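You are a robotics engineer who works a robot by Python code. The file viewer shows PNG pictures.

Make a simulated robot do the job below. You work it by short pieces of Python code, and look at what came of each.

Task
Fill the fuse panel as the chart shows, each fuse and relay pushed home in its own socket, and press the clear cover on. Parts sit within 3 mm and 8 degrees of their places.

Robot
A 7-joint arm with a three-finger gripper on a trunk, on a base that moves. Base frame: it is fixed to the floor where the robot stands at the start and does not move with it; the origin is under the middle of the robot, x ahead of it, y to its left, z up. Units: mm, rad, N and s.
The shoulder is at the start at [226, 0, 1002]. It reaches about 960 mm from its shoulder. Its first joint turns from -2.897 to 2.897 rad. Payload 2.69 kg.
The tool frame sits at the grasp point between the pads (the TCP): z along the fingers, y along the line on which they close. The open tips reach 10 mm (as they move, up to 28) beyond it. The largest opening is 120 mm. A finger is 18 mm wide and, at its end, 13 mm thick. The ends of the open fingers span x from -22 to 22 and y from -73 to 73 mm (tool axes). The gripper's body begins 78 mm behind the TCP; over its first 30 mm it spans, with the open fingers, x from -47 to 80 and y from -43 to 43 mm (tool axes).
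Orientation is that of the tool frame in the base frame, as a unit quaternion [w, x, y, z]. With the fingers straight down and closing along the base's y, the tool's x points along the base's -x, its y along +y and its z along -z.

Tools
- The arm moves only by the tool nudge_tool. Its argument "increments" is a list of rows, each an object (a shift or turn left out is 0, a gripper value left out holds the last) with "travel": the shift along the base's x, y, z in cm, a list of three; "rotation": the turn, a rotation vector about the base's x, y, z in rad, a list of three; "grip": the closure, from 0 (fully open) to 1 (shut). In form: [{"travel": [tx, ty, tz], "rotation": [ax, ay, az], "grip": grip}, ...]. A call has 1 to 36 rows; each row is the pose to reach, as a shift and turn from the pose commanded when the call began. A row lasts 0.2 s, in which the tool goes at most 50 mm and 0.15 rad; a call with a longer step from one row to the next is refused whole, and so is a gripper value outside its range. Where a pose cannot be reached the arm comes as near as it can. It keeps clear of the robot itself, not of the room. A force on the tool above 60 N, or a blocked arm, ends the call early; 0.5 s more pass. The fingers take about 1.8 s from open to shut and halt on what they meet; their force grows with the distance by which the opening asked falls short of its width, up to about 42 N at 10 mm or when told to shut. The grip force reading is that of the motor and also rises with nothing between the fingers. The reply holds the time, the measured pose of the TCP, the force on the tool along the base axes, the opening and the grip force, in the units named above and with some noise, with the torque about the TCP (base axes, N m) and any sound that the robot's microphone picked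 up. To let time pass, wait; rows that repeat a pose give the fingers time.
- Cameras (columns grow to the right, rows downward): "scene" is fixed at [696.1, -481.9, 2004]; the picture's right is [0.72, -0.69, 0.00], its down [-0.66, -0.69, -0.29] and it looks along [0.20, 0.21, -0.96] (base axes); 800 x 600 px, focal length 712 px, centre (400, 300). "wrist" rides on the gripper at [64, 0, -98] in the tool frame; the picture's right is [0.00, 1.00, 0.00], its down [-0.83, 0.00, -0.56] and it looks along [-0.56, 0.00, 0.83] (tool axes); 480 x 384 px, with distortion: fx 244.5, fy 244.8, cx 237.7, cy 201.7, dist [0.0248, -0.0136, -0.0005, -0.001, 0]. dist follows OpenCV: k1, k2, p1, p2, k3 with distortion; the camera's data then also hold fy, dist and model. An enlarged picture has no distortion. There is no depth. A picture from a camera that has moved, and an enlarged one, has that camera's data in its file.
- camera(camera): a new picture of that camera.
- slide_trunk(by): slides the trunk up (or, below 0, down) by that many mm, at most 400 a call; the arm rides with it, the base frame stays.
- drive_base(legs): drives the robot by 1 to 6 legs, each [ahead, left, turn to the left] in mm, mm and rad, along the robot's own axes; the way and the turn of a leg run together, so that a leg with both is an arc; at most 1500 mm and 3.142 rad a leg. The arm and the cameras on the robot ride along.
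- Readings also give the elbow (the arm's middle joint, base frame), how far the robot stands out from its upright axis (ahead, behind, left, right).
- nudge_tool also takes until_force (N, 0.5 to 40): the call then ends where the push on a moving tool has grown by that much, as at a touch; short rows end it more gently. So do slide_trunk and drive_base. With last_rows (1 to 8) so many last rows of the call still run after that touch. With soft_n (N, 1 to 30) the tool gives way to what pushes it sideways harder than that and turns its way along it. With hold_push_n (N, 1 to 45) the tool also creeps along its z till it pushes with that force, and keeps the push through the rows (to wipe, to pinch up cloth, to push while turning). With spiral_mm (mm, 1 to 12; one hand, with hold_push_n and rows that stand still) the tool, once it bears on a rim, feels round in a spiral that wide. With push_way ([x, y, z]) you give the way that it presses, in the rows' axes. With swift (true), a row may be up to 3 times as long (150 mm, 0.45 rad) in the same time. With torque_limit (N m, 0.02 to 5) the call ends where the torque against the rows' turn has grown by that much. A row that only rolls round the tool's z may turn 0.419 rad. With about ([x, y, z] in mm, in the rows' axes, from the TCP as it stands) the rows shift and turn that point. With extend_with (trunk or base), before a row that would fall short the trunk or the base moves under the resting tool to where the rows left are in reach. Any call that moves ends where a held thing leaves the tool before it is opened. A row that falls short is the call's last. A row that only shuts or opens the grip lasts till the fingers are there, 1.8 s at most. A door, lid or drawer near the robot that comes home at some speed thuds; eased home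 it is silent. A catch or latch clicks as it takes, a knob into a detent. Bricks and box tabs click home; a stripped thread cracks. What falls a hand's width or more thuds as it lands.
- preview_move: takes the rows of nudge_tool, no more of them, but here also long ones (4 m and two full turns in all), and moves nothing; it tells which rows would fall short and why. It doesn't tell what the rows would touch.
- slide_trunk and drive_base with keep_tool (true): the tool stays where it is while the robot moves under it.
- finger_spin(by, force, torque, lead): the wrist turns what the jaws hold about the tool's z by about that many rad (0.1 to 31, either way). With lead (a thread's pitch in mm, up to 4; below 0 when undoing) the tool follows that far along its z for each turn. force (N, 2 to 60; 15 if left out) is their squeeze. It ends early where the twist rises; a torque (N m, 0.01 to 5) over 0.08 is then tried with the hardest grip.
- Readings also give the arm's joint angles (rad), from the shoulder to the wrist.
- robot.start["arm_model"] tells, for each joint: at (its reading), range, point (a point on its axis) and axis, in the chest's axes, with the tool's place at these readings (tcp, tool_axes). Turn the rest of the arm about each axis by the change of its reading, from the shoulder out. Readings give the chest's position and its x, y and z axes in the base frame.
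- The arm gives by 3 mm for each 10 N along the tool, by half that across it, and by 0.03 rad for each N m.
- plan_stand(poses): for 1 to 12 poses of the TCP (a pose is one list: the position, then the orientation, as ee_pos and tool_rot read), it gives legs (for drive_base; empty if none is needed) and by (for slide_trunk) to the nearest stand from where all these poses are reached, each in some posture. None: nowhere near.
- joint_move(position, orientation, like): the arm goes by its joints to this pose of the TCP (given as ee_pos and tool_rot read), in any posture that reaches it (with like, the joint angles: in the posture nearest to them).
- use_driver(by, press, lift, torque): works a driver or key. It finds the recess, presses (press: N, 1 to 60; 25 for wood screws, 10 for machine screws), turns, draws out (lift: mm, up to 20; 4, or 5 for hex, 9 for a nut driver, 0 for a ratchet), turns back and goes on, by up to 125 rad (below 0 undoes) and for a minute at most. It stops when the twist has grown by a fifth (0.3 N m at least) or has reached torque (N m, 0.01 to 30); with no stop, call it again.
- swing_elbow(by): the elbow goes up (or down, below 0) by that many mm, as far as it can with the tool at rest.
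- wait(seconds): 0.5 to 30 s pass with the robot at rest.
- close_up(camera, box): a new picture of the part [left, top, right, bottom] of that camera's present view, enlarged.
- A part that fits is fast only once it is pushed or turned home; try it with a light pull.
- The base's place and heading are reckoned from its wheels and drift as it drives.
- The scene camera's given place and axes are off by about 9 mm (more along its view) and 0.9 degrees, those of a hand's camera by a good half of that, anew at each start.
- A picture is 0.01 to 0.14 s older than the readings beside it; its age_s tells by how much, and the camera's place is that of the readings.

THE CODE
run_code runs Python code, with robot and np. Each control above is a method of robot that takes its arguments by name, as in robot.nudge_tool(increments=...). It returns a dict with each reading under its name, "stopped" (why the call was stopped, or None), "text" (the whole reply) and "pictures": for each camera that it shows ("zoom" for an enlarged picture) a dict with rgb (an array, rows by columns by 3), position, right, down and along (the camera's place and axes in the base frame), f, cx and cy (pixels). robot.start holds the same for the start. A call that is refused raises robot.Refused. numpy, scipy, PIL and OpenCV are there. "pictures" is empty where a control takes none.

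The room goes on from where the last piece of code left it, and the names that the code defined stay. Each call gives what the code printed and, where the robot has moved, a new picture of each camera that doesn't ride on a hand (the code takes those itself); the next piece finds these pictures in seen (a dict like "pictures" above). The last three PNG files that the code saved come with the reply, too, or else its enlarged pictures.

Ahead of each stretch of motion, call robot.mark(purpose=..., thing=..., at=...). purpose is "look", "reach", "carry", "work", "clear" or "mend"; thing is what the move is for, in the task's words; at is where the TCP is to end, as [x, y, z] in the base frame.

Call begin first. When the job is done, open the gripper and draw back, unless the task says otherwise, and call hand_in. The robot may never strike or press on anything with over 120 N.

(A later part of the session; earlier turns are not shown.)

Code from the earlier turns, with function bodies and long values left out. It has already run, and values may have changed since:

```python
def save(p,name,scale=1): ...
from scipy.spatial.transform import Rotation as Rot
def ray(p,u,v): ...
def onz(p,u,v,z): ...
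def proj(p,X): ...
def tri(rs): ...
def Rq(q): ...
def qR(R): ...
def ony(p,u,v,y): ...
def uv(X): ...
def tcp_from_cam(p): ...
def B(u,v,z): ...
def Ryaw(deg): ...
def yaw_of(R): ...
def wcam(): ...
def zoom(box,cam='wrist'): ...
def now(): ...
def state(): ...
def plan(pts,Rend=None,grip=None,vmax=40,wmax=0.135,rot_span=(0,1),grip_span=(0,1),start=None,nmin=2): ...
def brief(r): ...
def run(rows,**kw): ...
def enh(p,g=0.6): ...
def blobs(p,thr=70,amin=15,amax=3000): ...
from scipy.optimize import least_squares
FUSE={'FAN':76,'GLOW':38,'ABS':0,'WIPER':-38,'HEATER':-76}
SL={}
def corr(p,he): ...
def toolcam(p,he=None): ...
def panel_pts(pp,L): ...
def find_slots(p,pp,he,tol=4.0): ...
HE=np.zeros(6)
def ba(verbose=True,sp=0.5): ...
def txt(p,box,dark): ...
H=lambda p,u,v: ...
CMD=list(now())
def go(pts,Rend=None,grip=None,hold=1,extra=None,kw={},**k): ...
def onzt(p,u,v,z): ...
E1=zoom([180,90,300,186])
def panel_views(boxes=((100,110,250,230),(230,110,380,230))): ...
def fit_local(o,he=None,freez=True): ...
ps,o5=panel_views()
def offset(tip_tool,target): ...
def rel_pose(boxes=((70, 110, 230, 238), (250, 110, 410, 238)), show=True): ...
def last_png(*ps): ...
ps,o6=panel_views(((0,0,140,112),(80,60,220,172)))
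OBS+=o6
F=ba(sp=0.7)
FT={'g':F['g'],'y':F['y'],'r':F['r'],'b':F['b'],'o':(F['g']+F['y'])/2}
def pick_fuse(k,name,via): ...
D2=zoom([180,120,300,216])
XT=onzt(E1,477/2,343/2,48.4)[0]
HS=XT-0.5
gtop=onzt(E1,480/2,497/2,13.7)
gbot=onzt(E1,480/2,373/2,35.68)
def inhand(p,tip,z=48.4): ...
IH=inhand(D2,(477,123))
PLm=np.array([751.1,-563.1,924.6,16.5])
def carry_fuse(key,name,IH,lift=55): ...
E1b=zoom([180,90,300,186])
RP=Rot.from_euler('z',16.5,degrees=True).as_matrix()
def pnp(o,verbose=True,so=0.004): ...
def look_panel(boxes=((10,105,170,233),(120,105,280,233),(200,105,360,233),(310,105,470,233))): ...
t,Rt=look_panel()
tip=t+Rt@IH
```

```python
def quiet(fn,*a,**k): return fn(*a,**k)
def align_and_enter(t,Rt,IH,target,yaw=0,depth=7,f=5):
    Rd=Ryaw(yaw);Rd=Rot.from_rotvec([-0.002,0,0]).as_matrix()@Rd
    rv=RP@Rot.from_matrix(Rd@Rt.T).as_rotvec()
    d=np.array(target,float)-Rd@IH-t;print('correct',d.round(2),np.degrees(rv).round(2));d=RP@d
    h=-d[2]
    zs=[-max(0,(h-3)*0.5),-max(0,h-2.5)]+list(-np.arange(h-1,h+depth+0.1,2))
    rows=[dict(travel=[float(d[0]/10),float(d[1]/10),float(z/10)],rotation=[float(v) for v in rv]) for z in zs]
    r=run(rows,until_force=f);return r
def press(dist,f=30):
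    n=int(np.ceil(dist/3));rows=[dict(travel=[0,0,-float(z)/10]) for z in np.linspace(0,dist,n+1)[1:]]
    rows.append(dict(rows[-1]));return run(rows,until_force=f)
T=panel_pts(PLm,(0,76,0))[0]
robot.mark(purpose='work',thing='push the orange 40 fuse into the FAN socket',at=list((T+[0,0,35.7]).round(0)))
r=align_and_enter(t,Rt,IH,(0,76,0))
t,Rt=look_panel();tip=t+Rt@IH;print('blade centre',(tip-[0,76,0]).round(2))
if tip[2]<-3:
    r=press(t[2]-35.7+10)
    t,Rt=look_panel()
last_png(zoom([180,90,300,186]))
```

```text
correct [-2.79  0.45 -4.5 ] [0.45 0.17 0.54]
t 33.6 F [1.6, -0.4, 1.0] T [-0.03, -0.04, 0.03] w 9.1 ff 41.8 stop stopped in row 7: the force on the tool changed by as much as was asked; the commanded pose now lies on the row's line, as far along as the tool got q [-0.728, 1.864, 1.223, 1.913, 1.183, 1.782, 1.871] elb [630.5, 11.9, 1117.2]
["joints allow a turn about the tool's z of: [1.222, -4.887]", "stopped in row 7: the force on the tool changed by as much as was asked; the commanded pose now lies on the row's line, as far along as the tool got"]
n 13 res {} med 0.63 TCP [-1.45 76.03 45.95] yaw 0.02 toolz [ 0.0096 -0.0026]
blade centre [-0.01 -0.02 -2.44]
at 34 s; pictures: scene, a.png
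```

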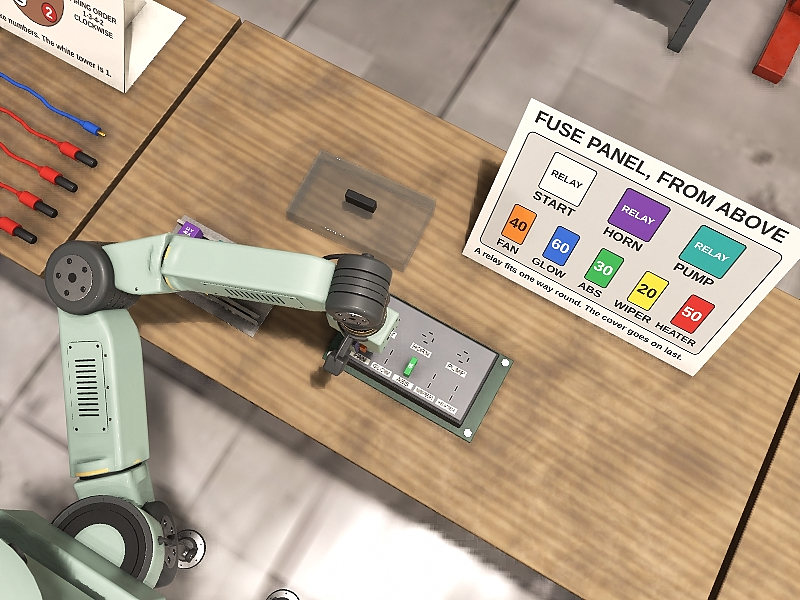

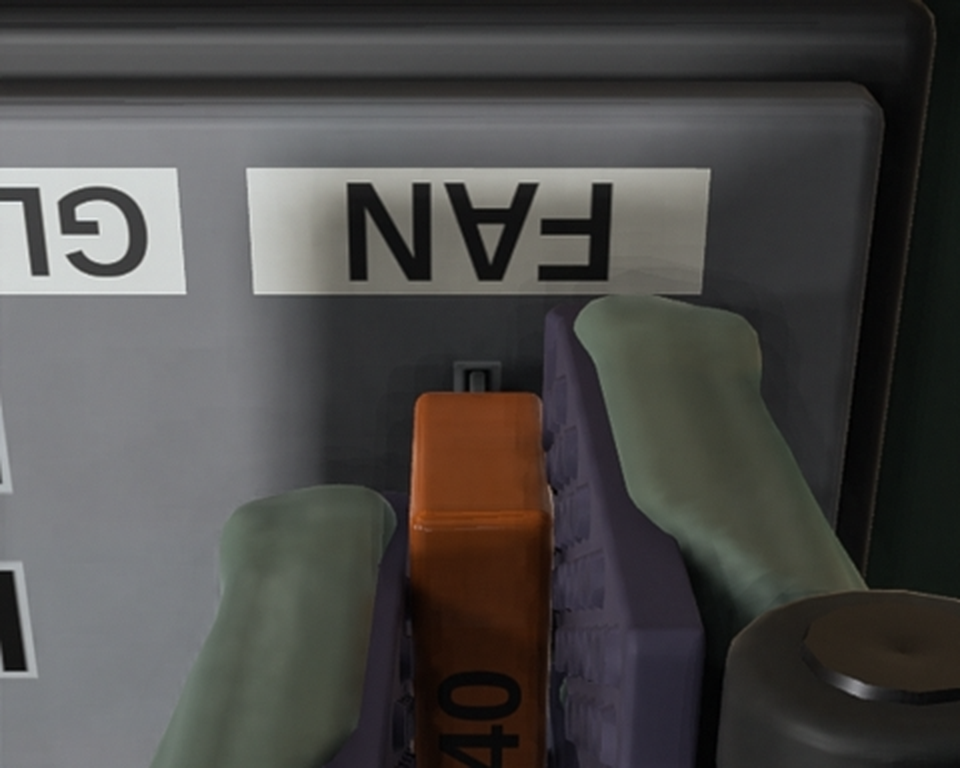

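```python
r=press(t[2]-35.7+10)
t,Rt=look_panel()
last_png(zoom([180,90,300,186]))
```

```text
t 35.3 F [5.7, 1.3, 19.8] T [-0.02, -0.12, 0.02] w 9.1 ff 42.2 stop None q [-0.73, 1.848, 1.241, 1.925, 1.201, 1.768, 1.866] elb [631.7, 17.1, 1113.9]
["joints allow a turn about the tool's z of: [1.222, -4.887]", 'heard: snap']
n 6 res {} med 0.58 TCP [-1.32 76.04 35.83] yaw 0.16 toolz [ 0.0096 -0.0019]
at 35 s; pictures: scene, a.png
```

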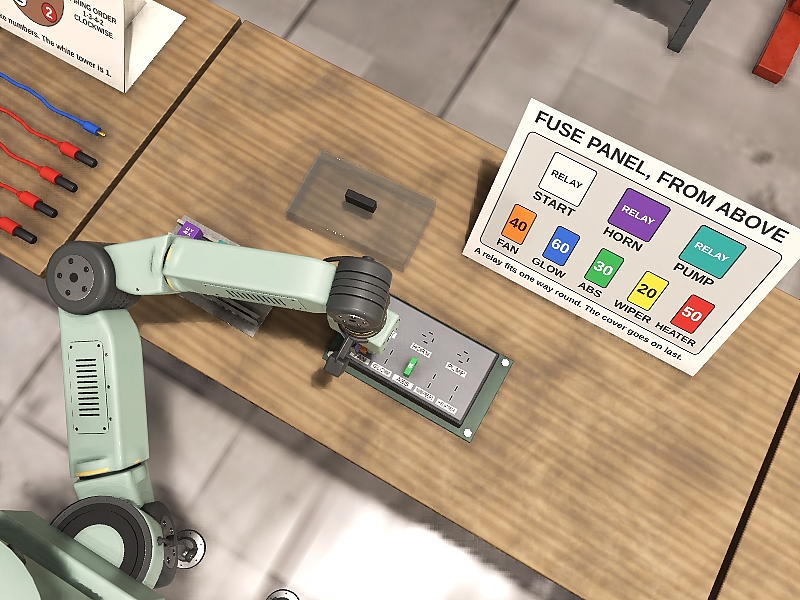

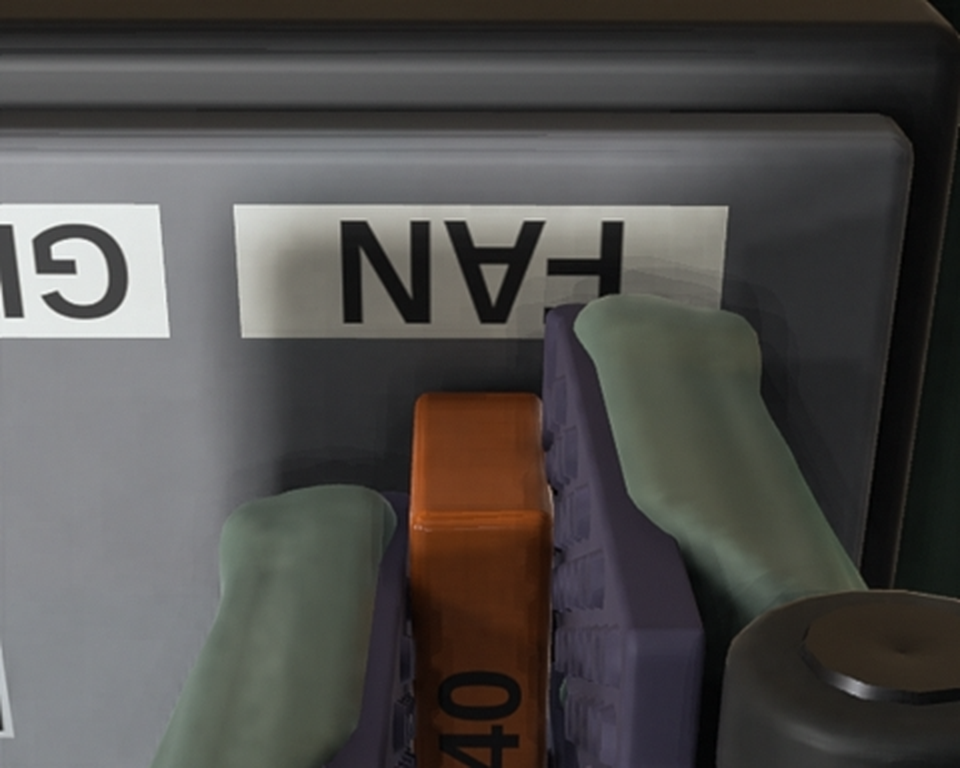

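```python
def pull_check(r,zseat,extra=2.3):
    up=r['ft_force'][2]/2.0+extra
    r=run([dict(travel=[0,0,float(z)/10]) for z in (up*0.5,up,up)])
    t,Rt=look_panel()
    ok=t[2]<zseat+0.6
    Fv=np.array(r['ft_force'])
    CMD[:]=[B(*PLm[:3])+RP@t-Fv*[0.25,0.25,0.45],Ryaw(16.5+yaw_of(Rt))]
    return ok
def release(name,g=0.83,up=32):
    robot.mark(purpose='clear',thing=name,at=list((CMD[0]+[0,0,up]).round(0)))
    rows=[dict(grip=g)]+[dict(travel=[0,0,z*up/10],grip=g) for z in (0.35,1.0)]
    r=run(rows);CMD[0]=CMD[0]+[0,0,up];return r
robot.mark(purpose='work',thing='check the orange 40 fuse with a light pull',at=list(now()[0].round(0)))
assert pull_check(r,35.83)
release('orange 40 fuse')
for k in 'yrb': FT[k]=B(701.2+{'y':0,'r':-.2,'b':-.4}[k],{'y':-204.3,'r':-162.3,'b':-120.3}[k],919)
r=pick_fuse('y','yellow 20 fuse',[B(738,-440,1003)])
D3=zoom([180,120,300,216]);last_png(wcam(),D3)
```

```text
t 36.0 F [4.4, -0.8, -8.2] T [-0.02, -0.19, 0.02] w 9.1 ff 42.0 stop None q [-0.73, 1.85, 1.239, 1.922, 1.194, 1.773, 1.868] elb [633.6, 12.1, 1112.6]
["joints allow a turn about the tool's z of: [1.222, -4.887]"]
n 7 res {} med 0.46 TCP [-0.98 75.98 35.71] yaw 0.07 toolz [ 0.0029 -0.0006]
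t 38.1 F [1.0, 0.2, 0.2] T [-0.01, 0.02, 0.02] w 20.1 ff 0.0 stop None q [-0.719, 1.892, 1.189, 1.869, 1.147, 1.82, 1.878] elb [634.1, 7.1, 1128.5]
["joints allow a turn about the tool's z of: [1.047, -4.887]"]
t 42.6 F [0.0, -0.5, -0.1] T [-0.01, 0.01, 0.03] w 9.1 ff 36.7 stop None q [-1.496, 1.847, 1.274, 2.054, 1.185, 1.7, 0.951] elb [384.6, 83.4, 1111.5]
['mean force: [-0.03, 0.15, -0.24]', "joints allow a turn about the tool's z of: [2.094, -0.698]"]
uvz [ 700.8  -205.92  932.47] yaw 106.83 toolz [-0.0066  0.001  -1.    ]
at 43 s; pictures: scene, a.png, b.png
```

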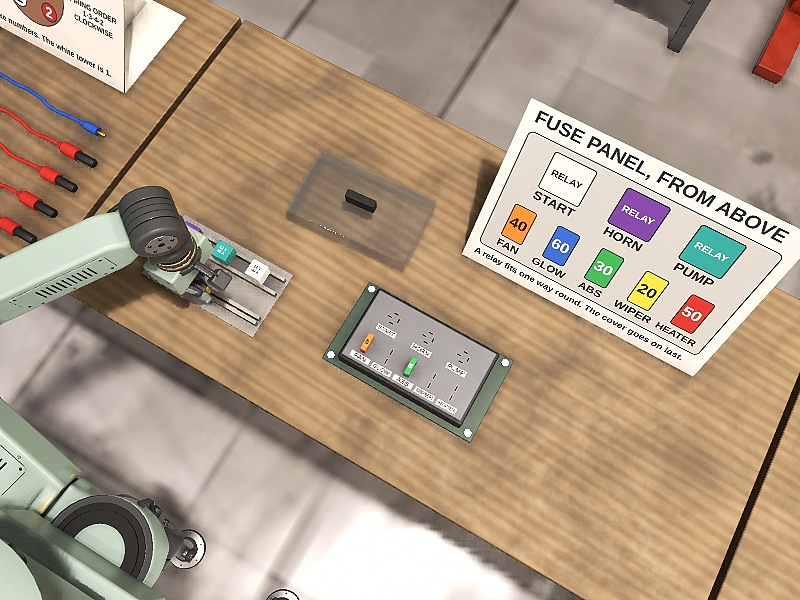

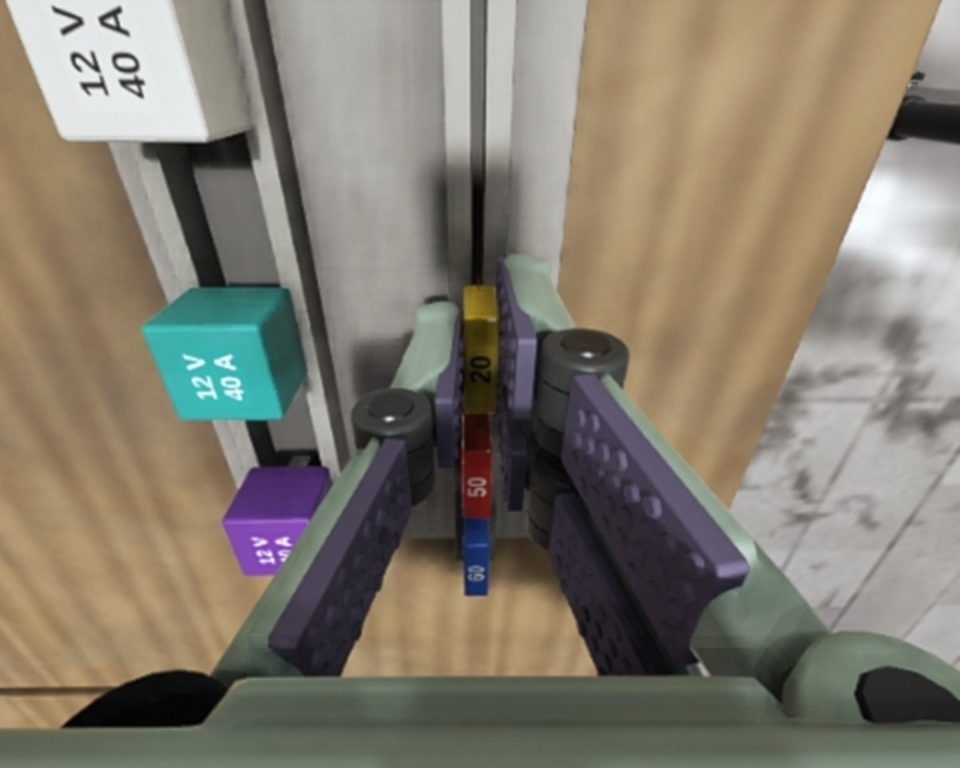

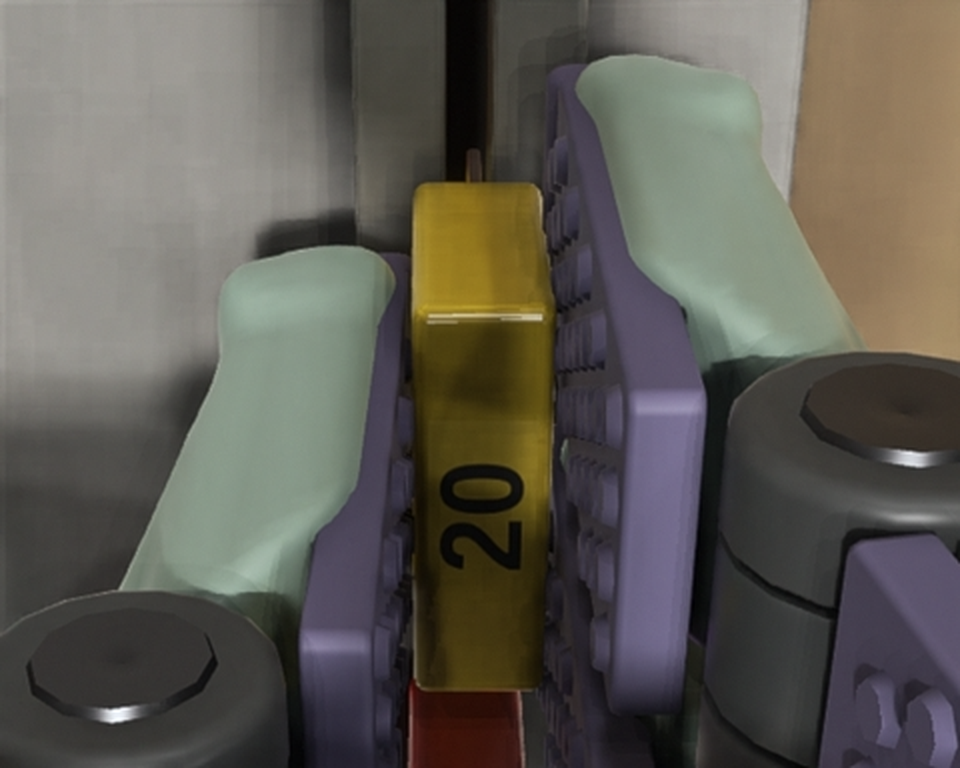

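```python
def fuse_z(p,near,far):
    L=onzt(p,240,near/2,13.7)[0]-onzt(p,240,far/2,13.7)[0]
    return (13.7+97.84)*(27.92/L-1)
dz=fuse_z(D3,311,690);print('dz',dz)
dz=float(np.clip(dz,-1.5,1.5))*0.7
IH=inhand(D3,(473,149),48.4+dz);print(IH)
r=carry_fuse('WIPER','yellow 20 fuse',IH)
state()
t,Rt=look_panel();tip=t+Rt@IH;print('blade centre',(tip-[0,-38,0]).round(2))
E1c=zoom([180,90,300,186]);last_png(wcam(),E1c)
```

```text
dz -2.3203859781490226
[-2.63177474 -0.23420847 47.35      ]
t 46.5 F [0.5, -0.3, -0.1] T [-0.02, -0.02, 0.01] w 9.1 ff 41.8 stop None q [-0.422, 1.922, 1.311, 1.749, 1.178, 1.749, 1.738] elb [702.3, -64.3, 1137.2]
['mean force: [-0.13, -0.26, -0.56]', "joints allow a turn about the tool's z of: [1.222, -4.712]"]
uvz [ 747.84 -601.41  976.21] yaw 16.73 toolz [ 0.0032  0.0021 -1.    ]
n 10 res {'GLOWf': 3.3} med 0.86 TCP [ -3.72 -38.13  51.79] yaw 0.32 toolz [0.0014 0.0048]
blade centre [-1.02 -0.13  4.44]
at 47 s; pictures: scene, a.png, b.png
```

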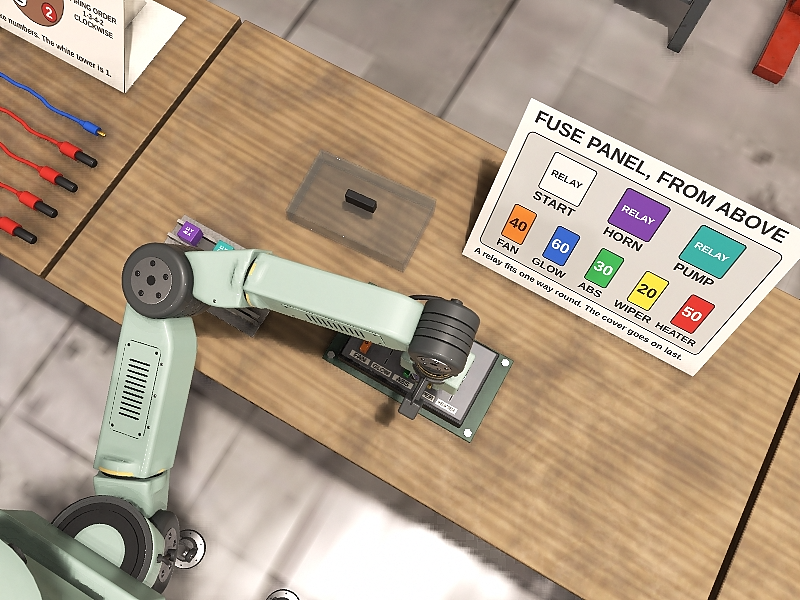

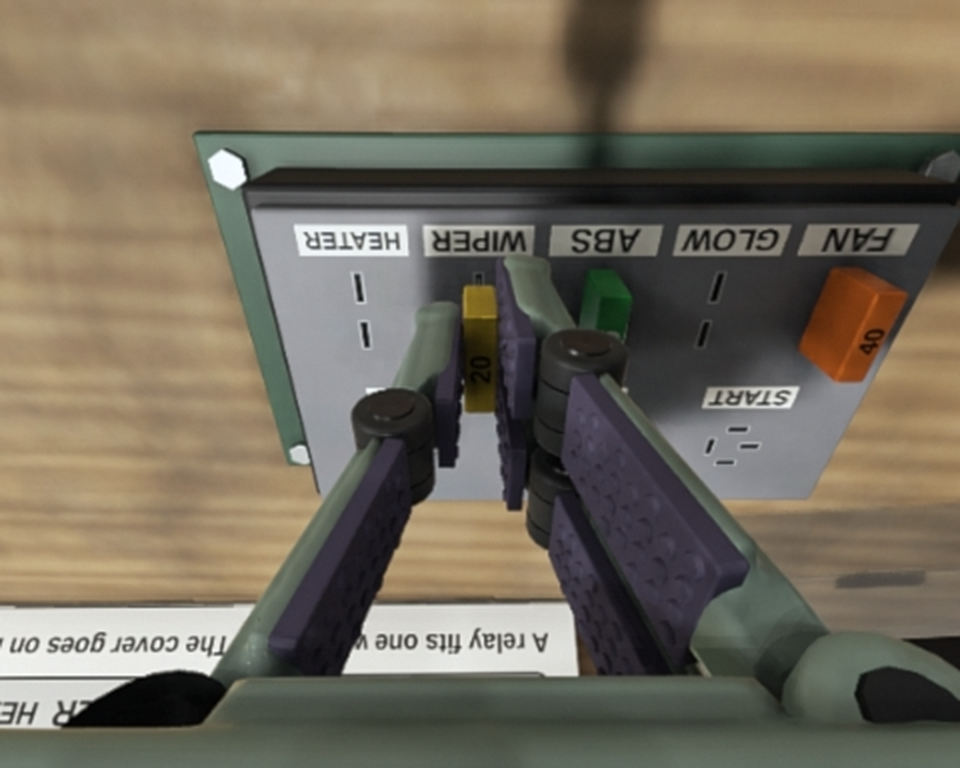

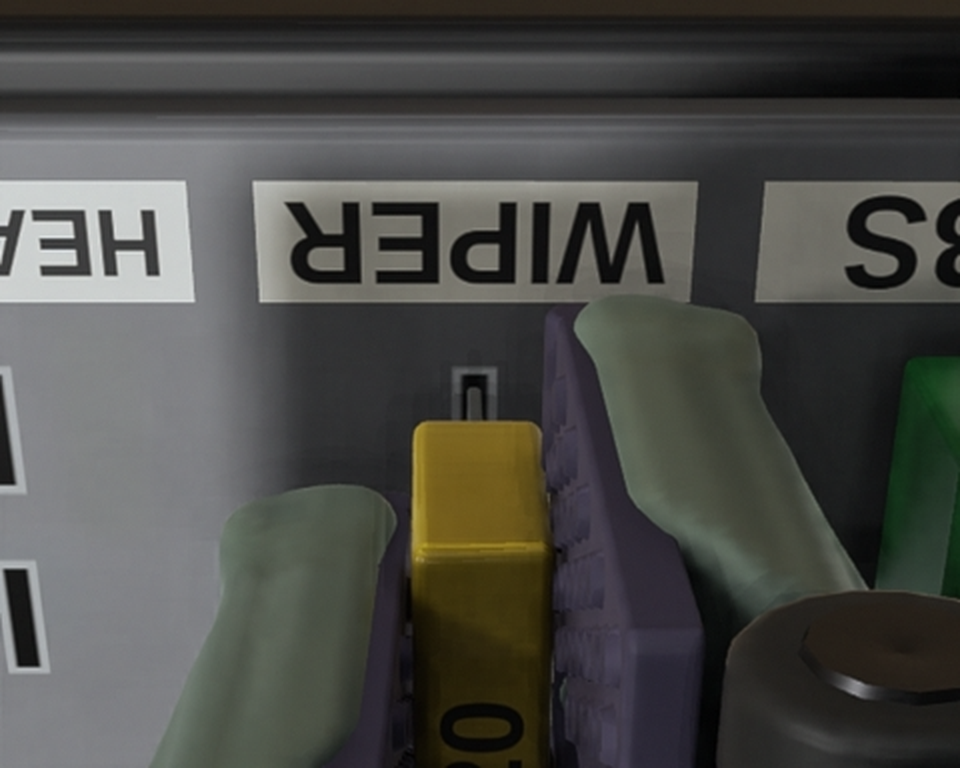

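```python
def insert_fuse(key,name,t,Rt,IH):
    tg=np.array([0,FUSE[key],0.]);zs=IH[2]-12.7
    robot.mark(purpose='work',thing='push the '+name+' into the '+key+' socket',at=list((panel_pts(PLm,tg)[0]+[0,0,zs]).round(0)))
    r=align_and_enter(t,Rt,IH,tg)
    t,Rt=look_panel();tip=t+Rt@IH;print('blade centre',(tip-tg).round(2))
    if tip[2]<-2:
        r=press(t[2]-zs+10)
        t,Rt=look_panel()
    return r,t,Rt
r,t,Rt=insert_fuse('WIPER','yellow 20 fuse',t,Rt,IH)
last_png(zoom([180,90,300,186]))
```

```text
correct [ 1.09  0.46 -4.44] [-0.4  -0.03 -0.32]
t 48.2 F [-0.5, 0.4, 4.0] T [0.02, -0.02, 0.07] w 9.1 ff 42.6 stop None q [-0.424, 1.908, 1.323, 1.761, 1.194, 1.737, 1.742] elb [700.5, -66.0, 1129.6]
["joints allow a turn about the tool's z of: [1.222, -4.712]"]
n 7 res {} med 1.17 TCP [ -2.71 -37.73  43.02] yaw -0.07 toolz [0.0037 0.001 ]
blade centre [ 0.1   0.08 -4.32]
t 50.0 F [1.7, 2.7, 29.1] T [0.1, 0.05, 0.14] w 9.1 ff 42.0 stop None q [-0.428, 1.894, 1.335, 1.777, 1.211, 1.719, 1.733] elb [702.7, -64.1, 1124.6]
["joints allow a turn about the tool's z of: [1.222, -4.712]", 'heard: snap']
n 5 res {'STARTn': 2.9} med 0.79 TCP [ -2.95 -37.72  34.25] yaw 0.07 toolz [ 0.0112 -0.0013]
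at 50 s; pictures: scene, a.png
```

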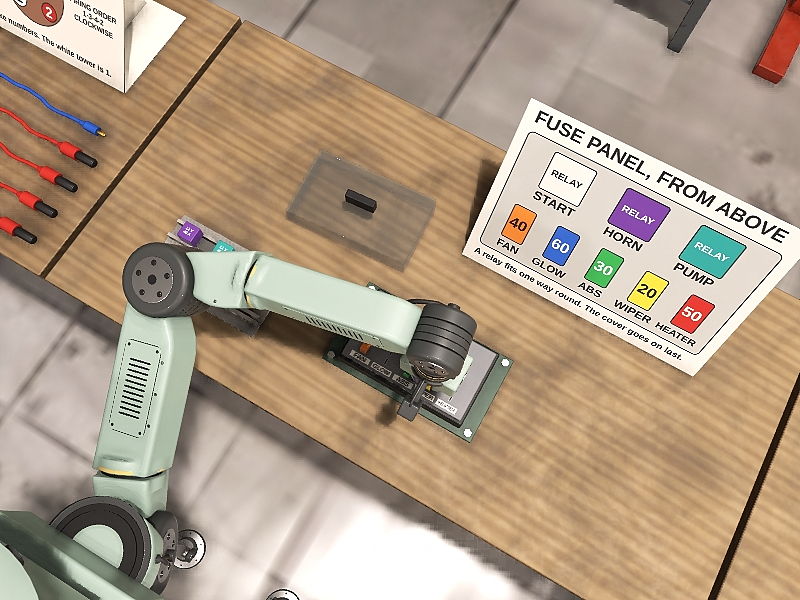

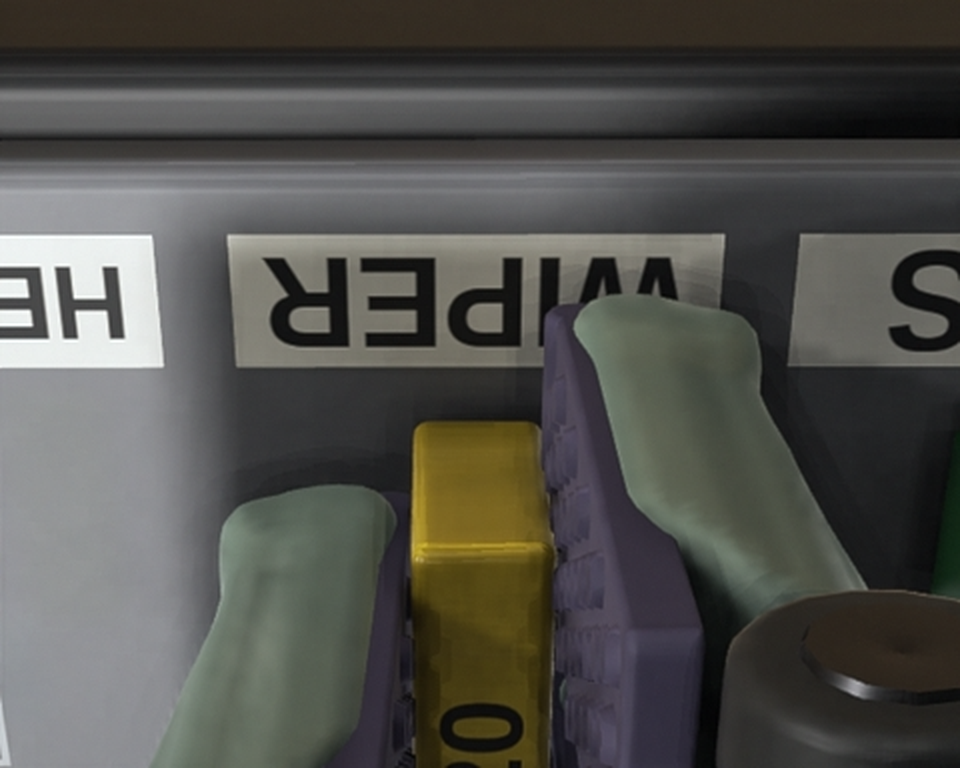

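```python
def pull_check(r,zseat,extra=1.8):
    up=r['ft_force'][2]/2.3+extra
    r=run([dict(travel=[0,0,float(z)/10]) for z in (up*0.5,up,up)])
    t,Rt=look_panel()
    ok=t[2]<zseat+0.8
    Fv=np.array(r['ft_force'])
    CMD[:]=[B(*PLm[:3])+RP@t-Fv*[0.2,0.2,0.4],Ryaw(16.5+yaw_of(Rt))]
    return ok
robot.mark(purpose='work',thing='check the yellow 20 fuse with a light pull',at=list(now()[0].round(0)))
assert pull_check(r,t[2])
release('yellow 20 fuse')
robot.mark(purpose='reach',thing='red 50 fuse',at=list(B(701,-162,933).round(0)))
r=go([B(750,-465,990)],Ryaw(99),grip=0.8,hold=0)
state()
W7=wcam()
q=proj(corr(W7,HE),B(766.6,-280,900))[0];print(q)
G1=zoom([q[0]-32,q[1]-20,q[0]+32,q[1]+31]);G2=zoom([q[0]-32,q[1]+15,q[0]+32,q[1]+66])
save(W7,'a.png',2);save(enh(G1),'b.png',2);save(enh(G2),'c.png',2)
```

```text
t 50.7 F [1.4, -0.5, -4.6] T [-0.05, 0.0, 0.11] w 9.1 ff 41.7 stop None q [-0.426, 1.897, 1.332, 1.772, 1.201, 1.728, 1.737] elb [704.1, -65.4, 1128.7]
["joints allow a turn about the tool's z of: [1.222, -4.712]"]
n 7 res {'WIPERf': 23.1, 'STARTn': 2.2} med 1.18 TCP [ -2.52 -37.95  34.3 ] yaw 0.05 toolz [0.0022 0.0039]
t 52.4 F [-0.3, 0.3, -0.1] T [-0.03, 0.0, 0.02] w 19.9 ff 0.1 stop None q [-0.412, 1.937, 1.292, 1.716, 1.161, 1.777, 1.749] elb [699.8, -71.9, 1144.4]
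["joints allow a turn about the tool's z of: [1.222, -4.712]"]
t 55.4 F [-0.2, 0.0, -0.2] T [0.04, 0.01, -0.02] w 23.6 ff 0.1 stop None q [-0.813, 1.972, 1.25, 1.885, 1.087, 1.726, 0.538] elb [603.7, 14.1, 1154.2]
["joints allow a turn about the tool's z of: [2.443, -3.491]"]
uvz [ 752.08 -465.55  990.14] yaw 98.78 toolz [ 3.9e-03  1.0e-04 -1.0e+00]
[246.70576254 284.54062663]
at 55 s; pictures: scene, a.png, b.png, c.png
```

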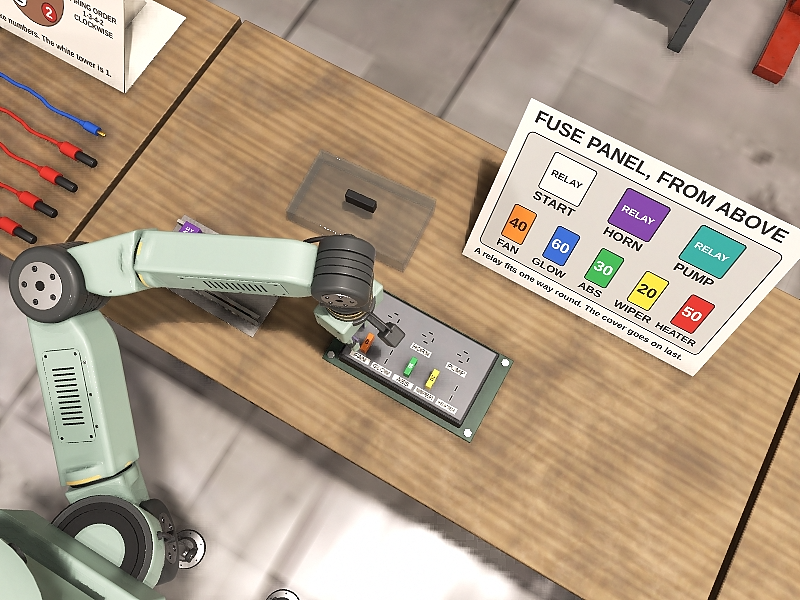

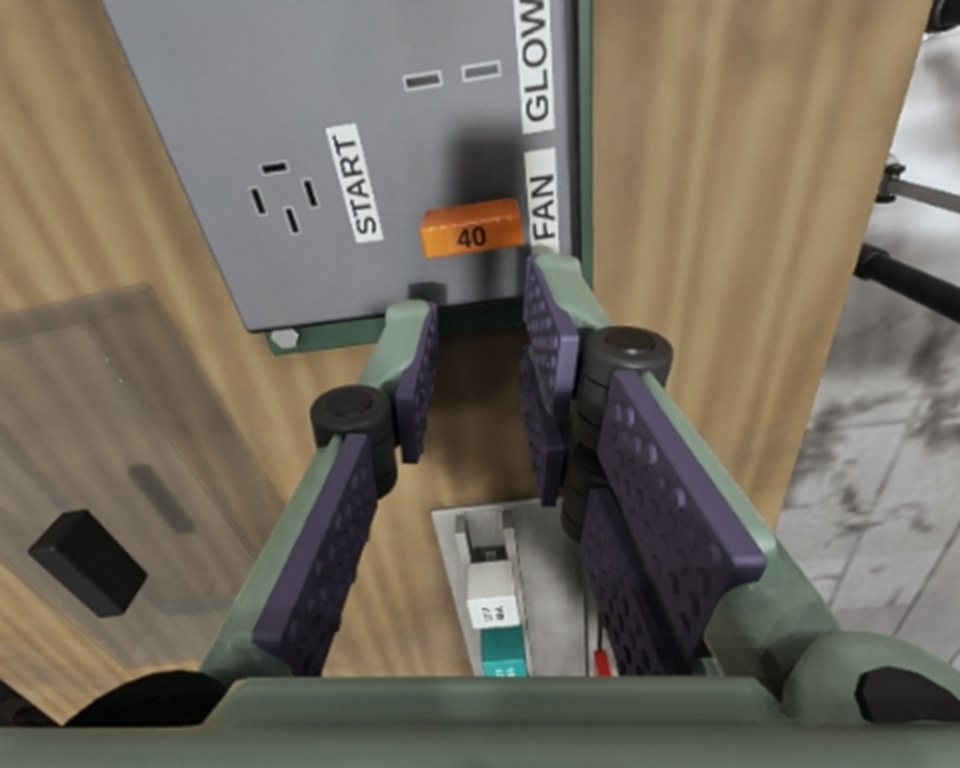

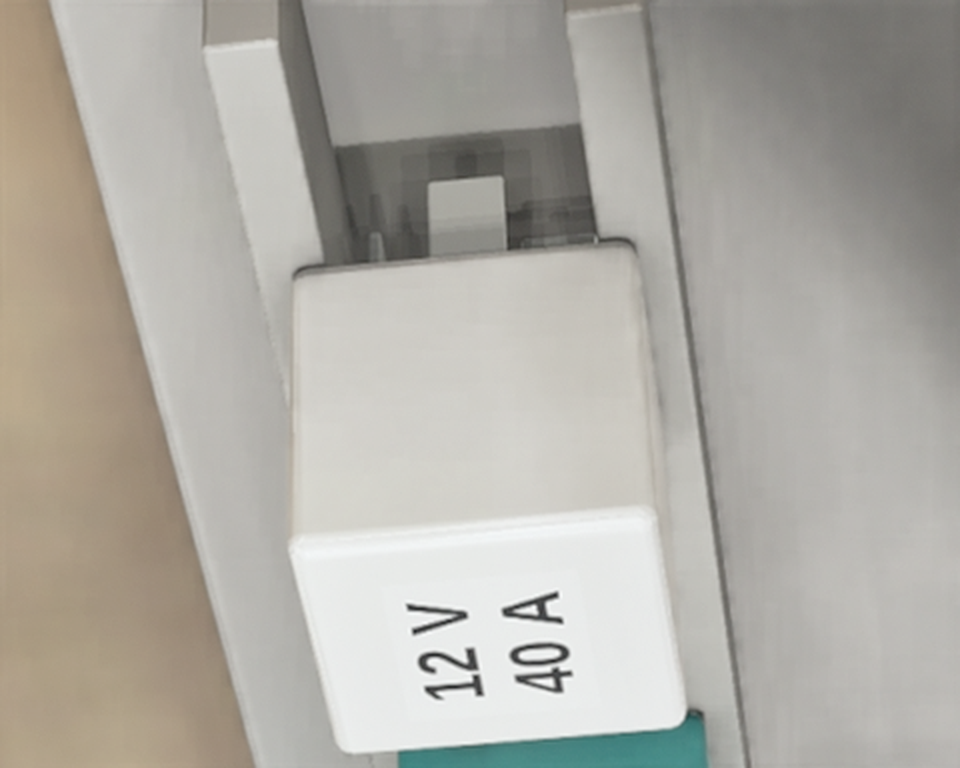

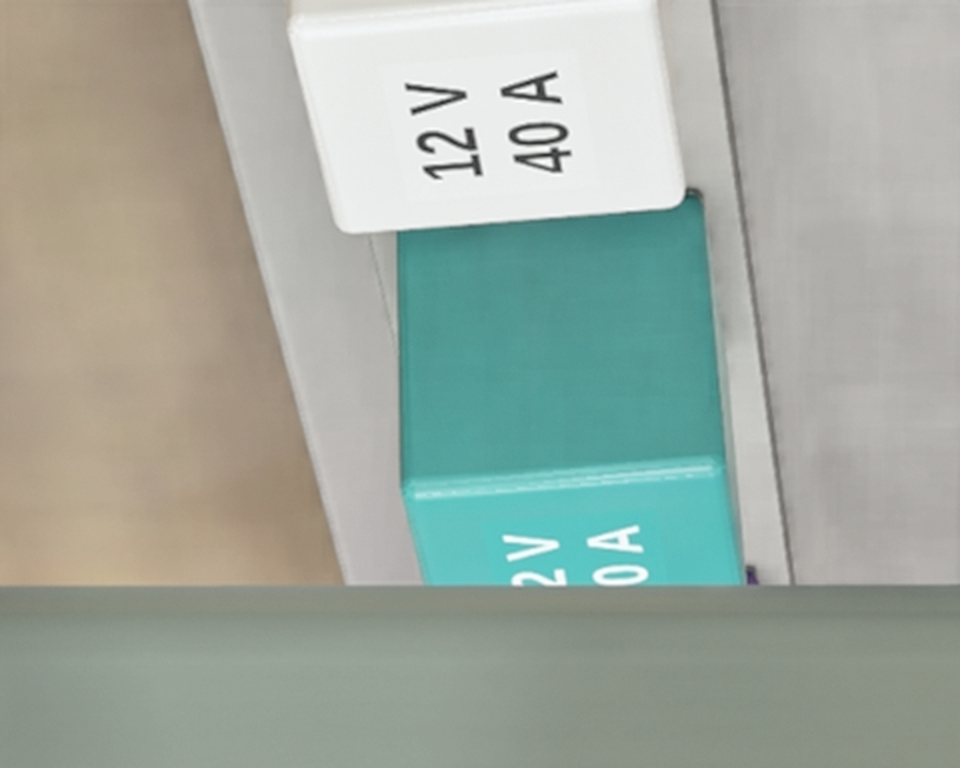

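```python
K1=zoom([0,235,100,315]);K2=zoom([0,120,160,248])
t,Rt=look_panel(((100,10,260,138),))
print('pnp',uv(B(*PLm[:3])+RP@t),'cmd',uv(CMD[0]))
CMD[0]=0.4*CMD[0]+0.4*(B(*PLm[:3])+RP@t)+0.2*now()[0]
r=pick_fuse('r','red 50 fuse',[])
D4=zoom([180,120,300,216]);last_png(K1,wcam(),D4)
```

```text
n 6 res {} med 0.47 TCP [ 0.21 98.36 65.25] yaw 82.37 toolz [0.0041 0.0005]
pnp [ 750.8 -464.7  989.9] cmd [ 750. -465.  990.]
t 59.1 F [1.3, 0.2, 0.2] T [-0.03, 0.02, -0.02] w 9.1 ff 39.6 stop None q [-1.545, 1.801, 1.267, 1.988, 1.234, 1.747, 1.075] elb [366.4, 85.4, 1094.5]
['mean force: [-0.28, 0.06, -0.1]', "joints allow a turn about the tool's z of: [1.92, -1.222]"]
uvz [ 701.05 -161.48  932.33] yaw 106.27 toolz [-2.1e-03  4.0e-04 -1.0e+00]
at 59 s; pictures: scene, a.png, b.png, c.png
```

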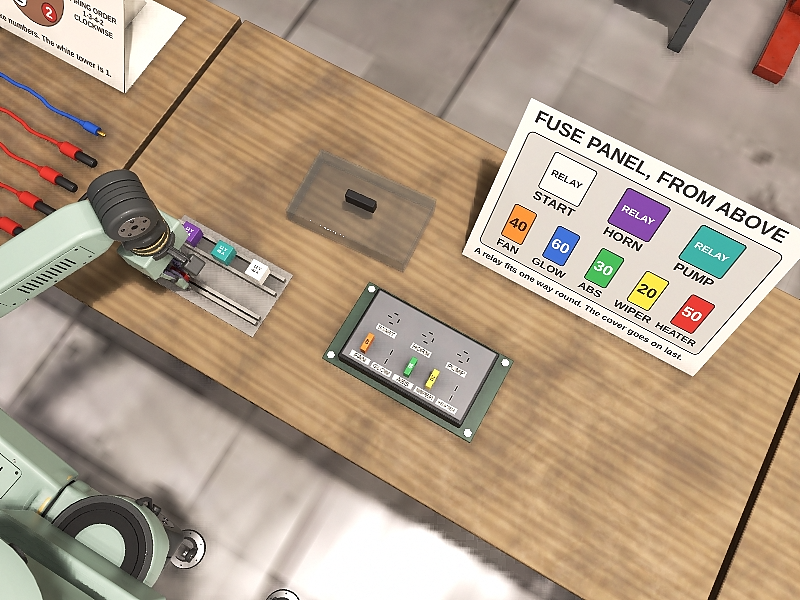

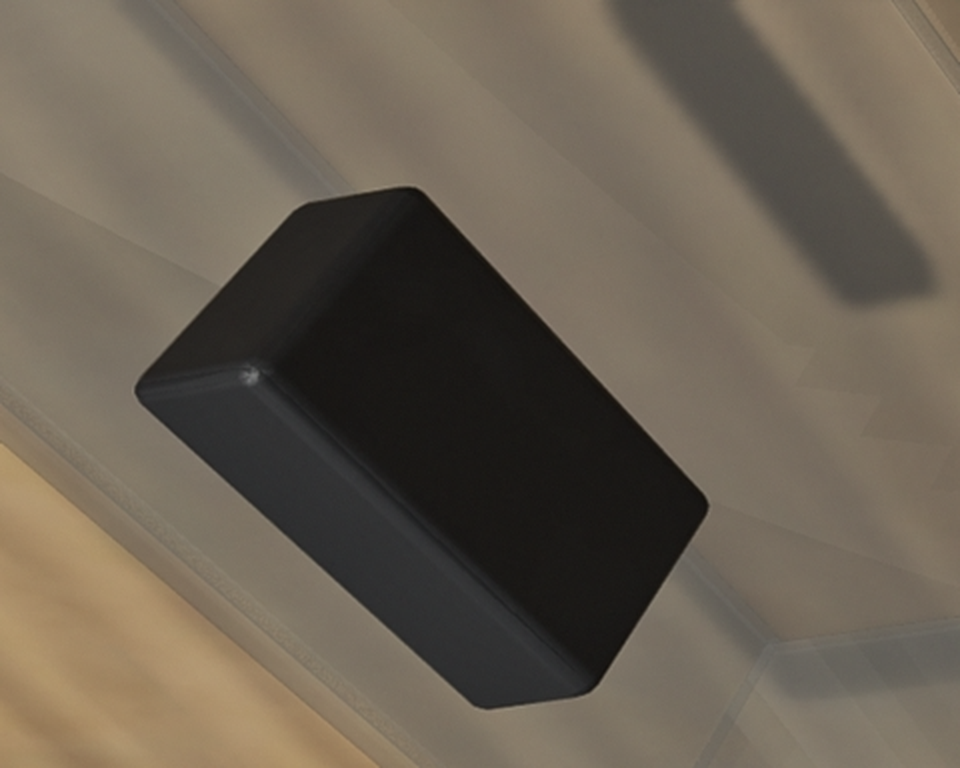

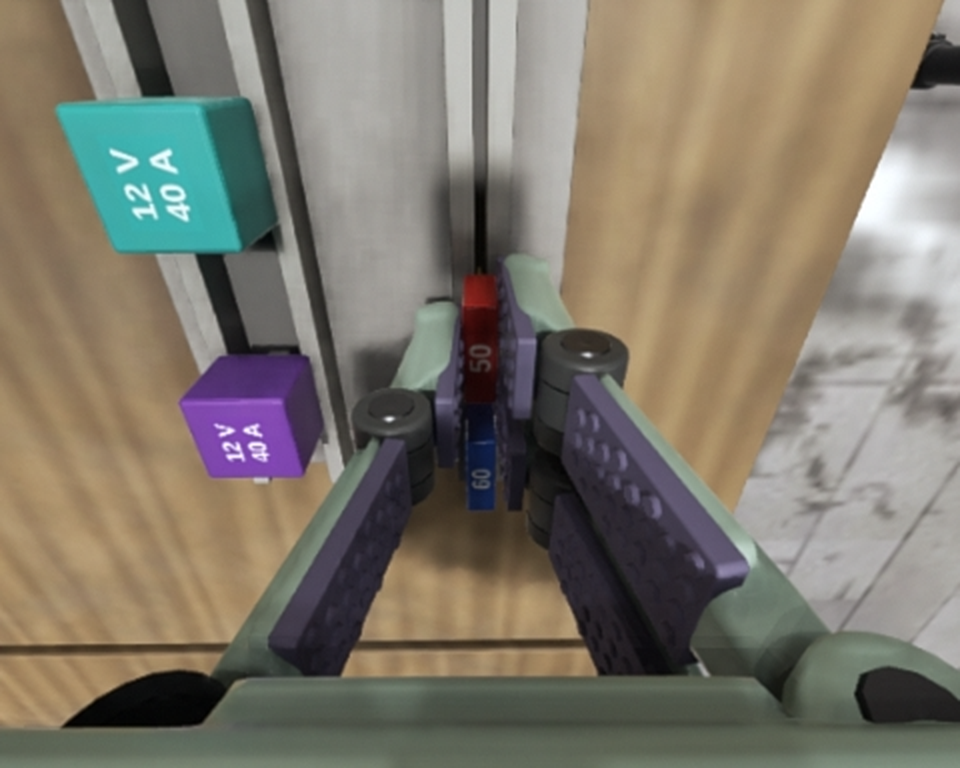

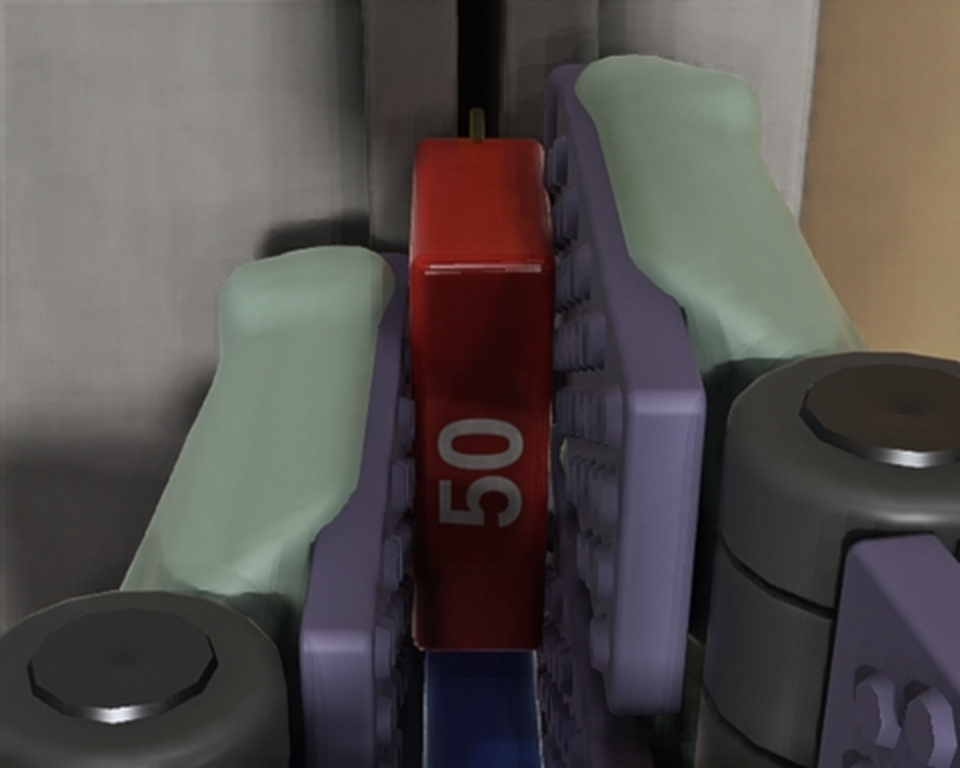

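```python
RL=[zoom([10,30,170,158]),zoom([70,160,190,256])]
def carry_fuse(key,name,IH):
    T=panel_pts(PLm,(0,FUSE[key],0))[0]
    Rr=Ryaw(16.5);E=T-Rr@IH
    robot.mark(purpose='carry',thing=name+' to the '+key+' socket',at=list((E-[0,0,12.7]).round(0)))
    P=CMD[0]
    at=lambda X,z:np.r_[X[:2],z]
    return go([P+[0,0,26],P+B(3,-25,68),at(E+B(-6,50,0),1014),at(E+B(0,3,0),1000),E+[0,0,5]],Rr,rot_span=(0.2,0.8),hold=2)
dz=fuse_z(D4,262,649);print('dz',dz)
dz=float(np.clip(dz,-2,2))*0.6
IH=inhand(D4,(477,108),48.4+dz);print(IH)
r=carry_fuse('HEATER','red 50 fuse',IH)
state()
t,Rt=look_panel();tip=t+Rt@IH;print('blade centre',(tip-[0,-76,0]).round(2))
E1d=zoom([180,90,300,186]);last_png(wcam(),E1d)
```

```text
dz -1.4015057539974125
[ 0.47410857  0.06042217 47.55909655]
t 63.2 F [-0.8, 0.5, -0.9] T [0.0, 0.02, 0.03] w 9.1 ff 41.7 stop None q [-0.314, 1.925, 1.34, 1.667, 1.192, 1.749, 1.724] elb [717.5, -99.5, 1134.8]
['mean force: [0.26, -0.4, -0.31]', "joints allow a turn about the tool's z of: [1.222, -4.712]"]
uvz [ 750.39 -638.81  976.32] yaw 16.26 toolz [ 0.0034 -0.0021 -1.    ]
n 12 res {'GLOWn': 3.3, 'GLOWf': 3.4} med 0.92 TCP [ -1.42 -75.75  51.57] yaw -0.07 toolz [ 0.0028 -0.0018]
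blade centre [-1.76  0.22  4.01]
at 63 s; pictures: scene, a.png, b.png
```

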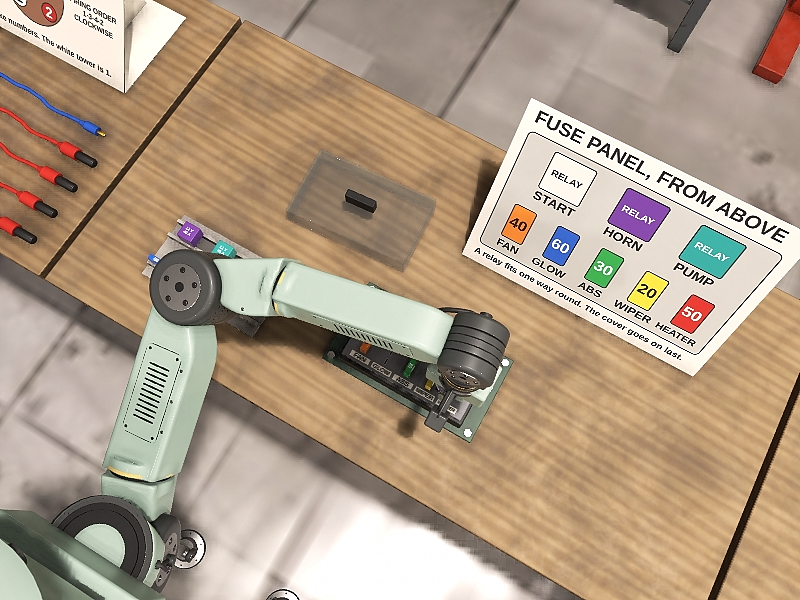

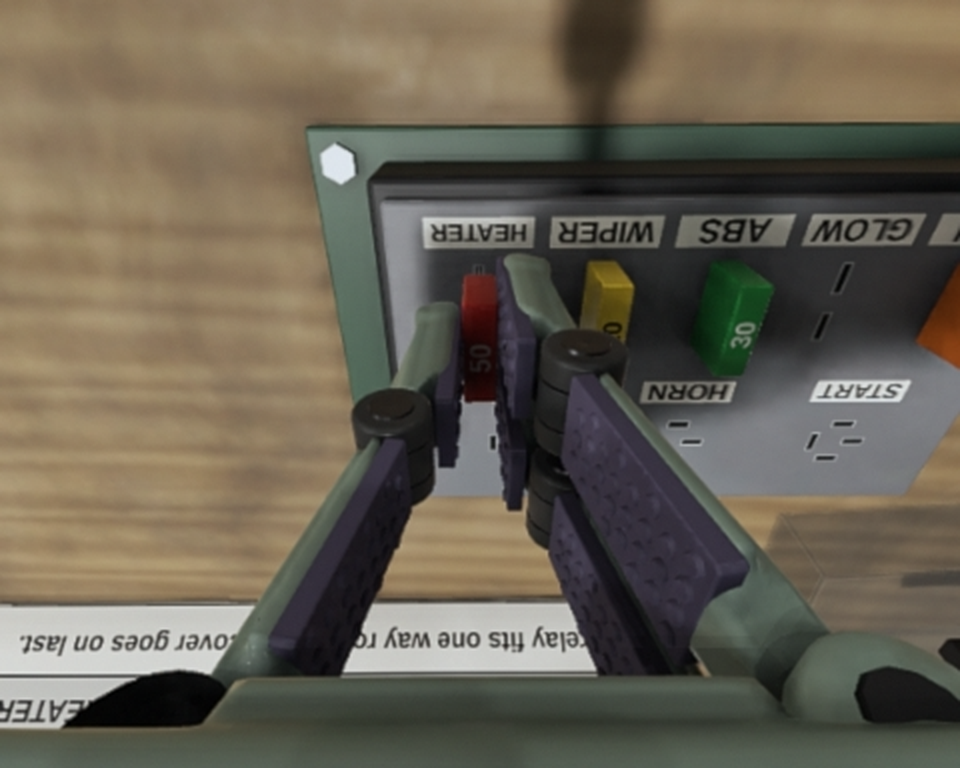

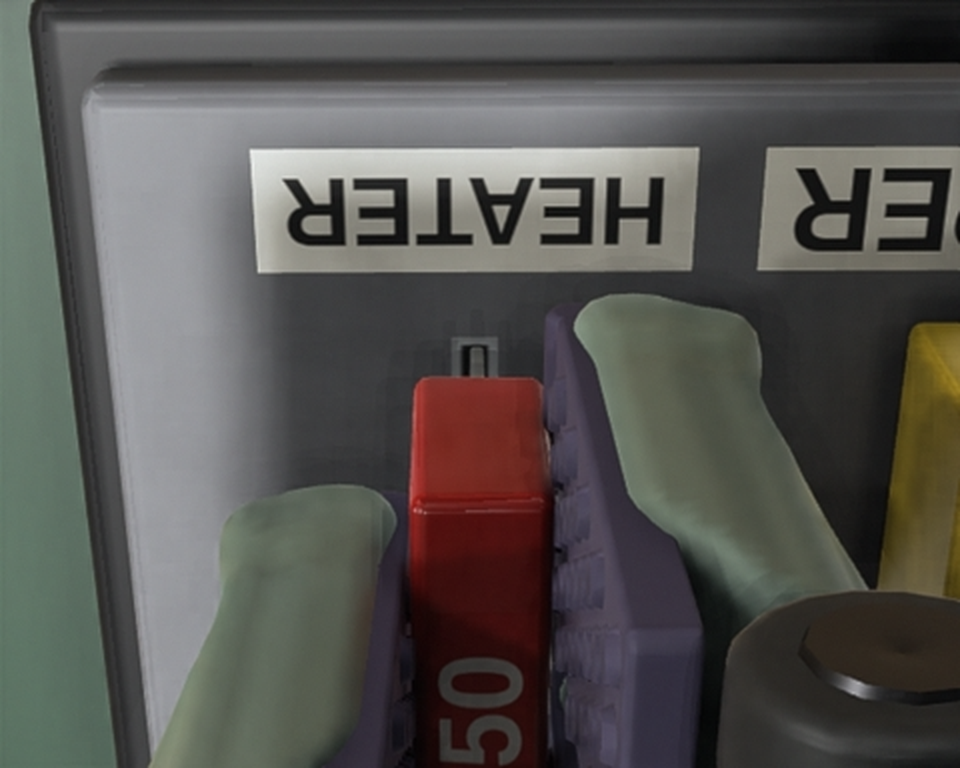

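```python
def insert_fuse(key,name,t,Rt,IH):
    tg=np.array([0,FUSE[key],0.]);zs=IH[2]-12.7
    robot.mark(purpose='work',thing='push the '+name+' into the '+key+' socket',at=list((panel_pts(PLm,tg)[0]+[0,0,zs]).round(0)))
    r=align_and_enter(t,Rt,IH,tg)
    t,Rt=look_panel();tip=t+Rt@IH;print('blade centre',(tip-tg).round(2))
    if tip[2]<-2:
        r=press(t[2]-zs+9.5-max(0,r['ft_force'][2])/2.3)
        t,Rt=look_panel()
    return r,t,Rt
r,t,Rt=insert_fuse('HEATER','red 50 fuse',t,Rt,IH)
last_png(zoom([180,90,300,186]))
```

```text
correct [ 1.9  -0.21 -4.01] [-0.06  0.15  0.07]
t 65.5 F [-0.6, 0.6, 0.6] T [0.0, 0.04, 0.05] w 9.1 ff 42.1 stop stopped in row 7: the force on the tool changed by as much as was asked; the commanded pose now lies on the row's line, as far along as the tool got q [-0.314, 1.915, 1.353, 1.672, 1.203, 1.74, 1.724] elb [721.5, -97.8, 1129.5]
["joints allow a turn about the tool's z of: [1.222, -4.712]", "stopped in row 7: the force on the tool changed by as much as was asked; the commanded pose now lies on the row's line, as far along as the tool got"]
n 11 res {'GLOWf': 2.1} med 0.87 TCP [  1.14 -75.85  43.7 ] yaw 0.07 toolz [-0.0005 -0.0001]
blade centre [ 0.64  0.21 -3.86]
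t 67.3 F [-1.9, 1.2, 20.5] T [0.1, 0.14, 0.1] w 9.1 ff 41.9 stop None q [-0.316, 1.899, 1.365, 1.684, 1.218, 1.724, 1.719] elb [723.7, -98.5, 1126.1]
["joints allow a turn about the tool's z of: [1.222, -4.712]", 'heard: snap']
n 5 res {} med 0.58 TCP [  1.3  -75.44  33.92] yaw 0.13 toolz [ 0.0014 -0.0001]
at 67 s; pictures: scene, a.png
```

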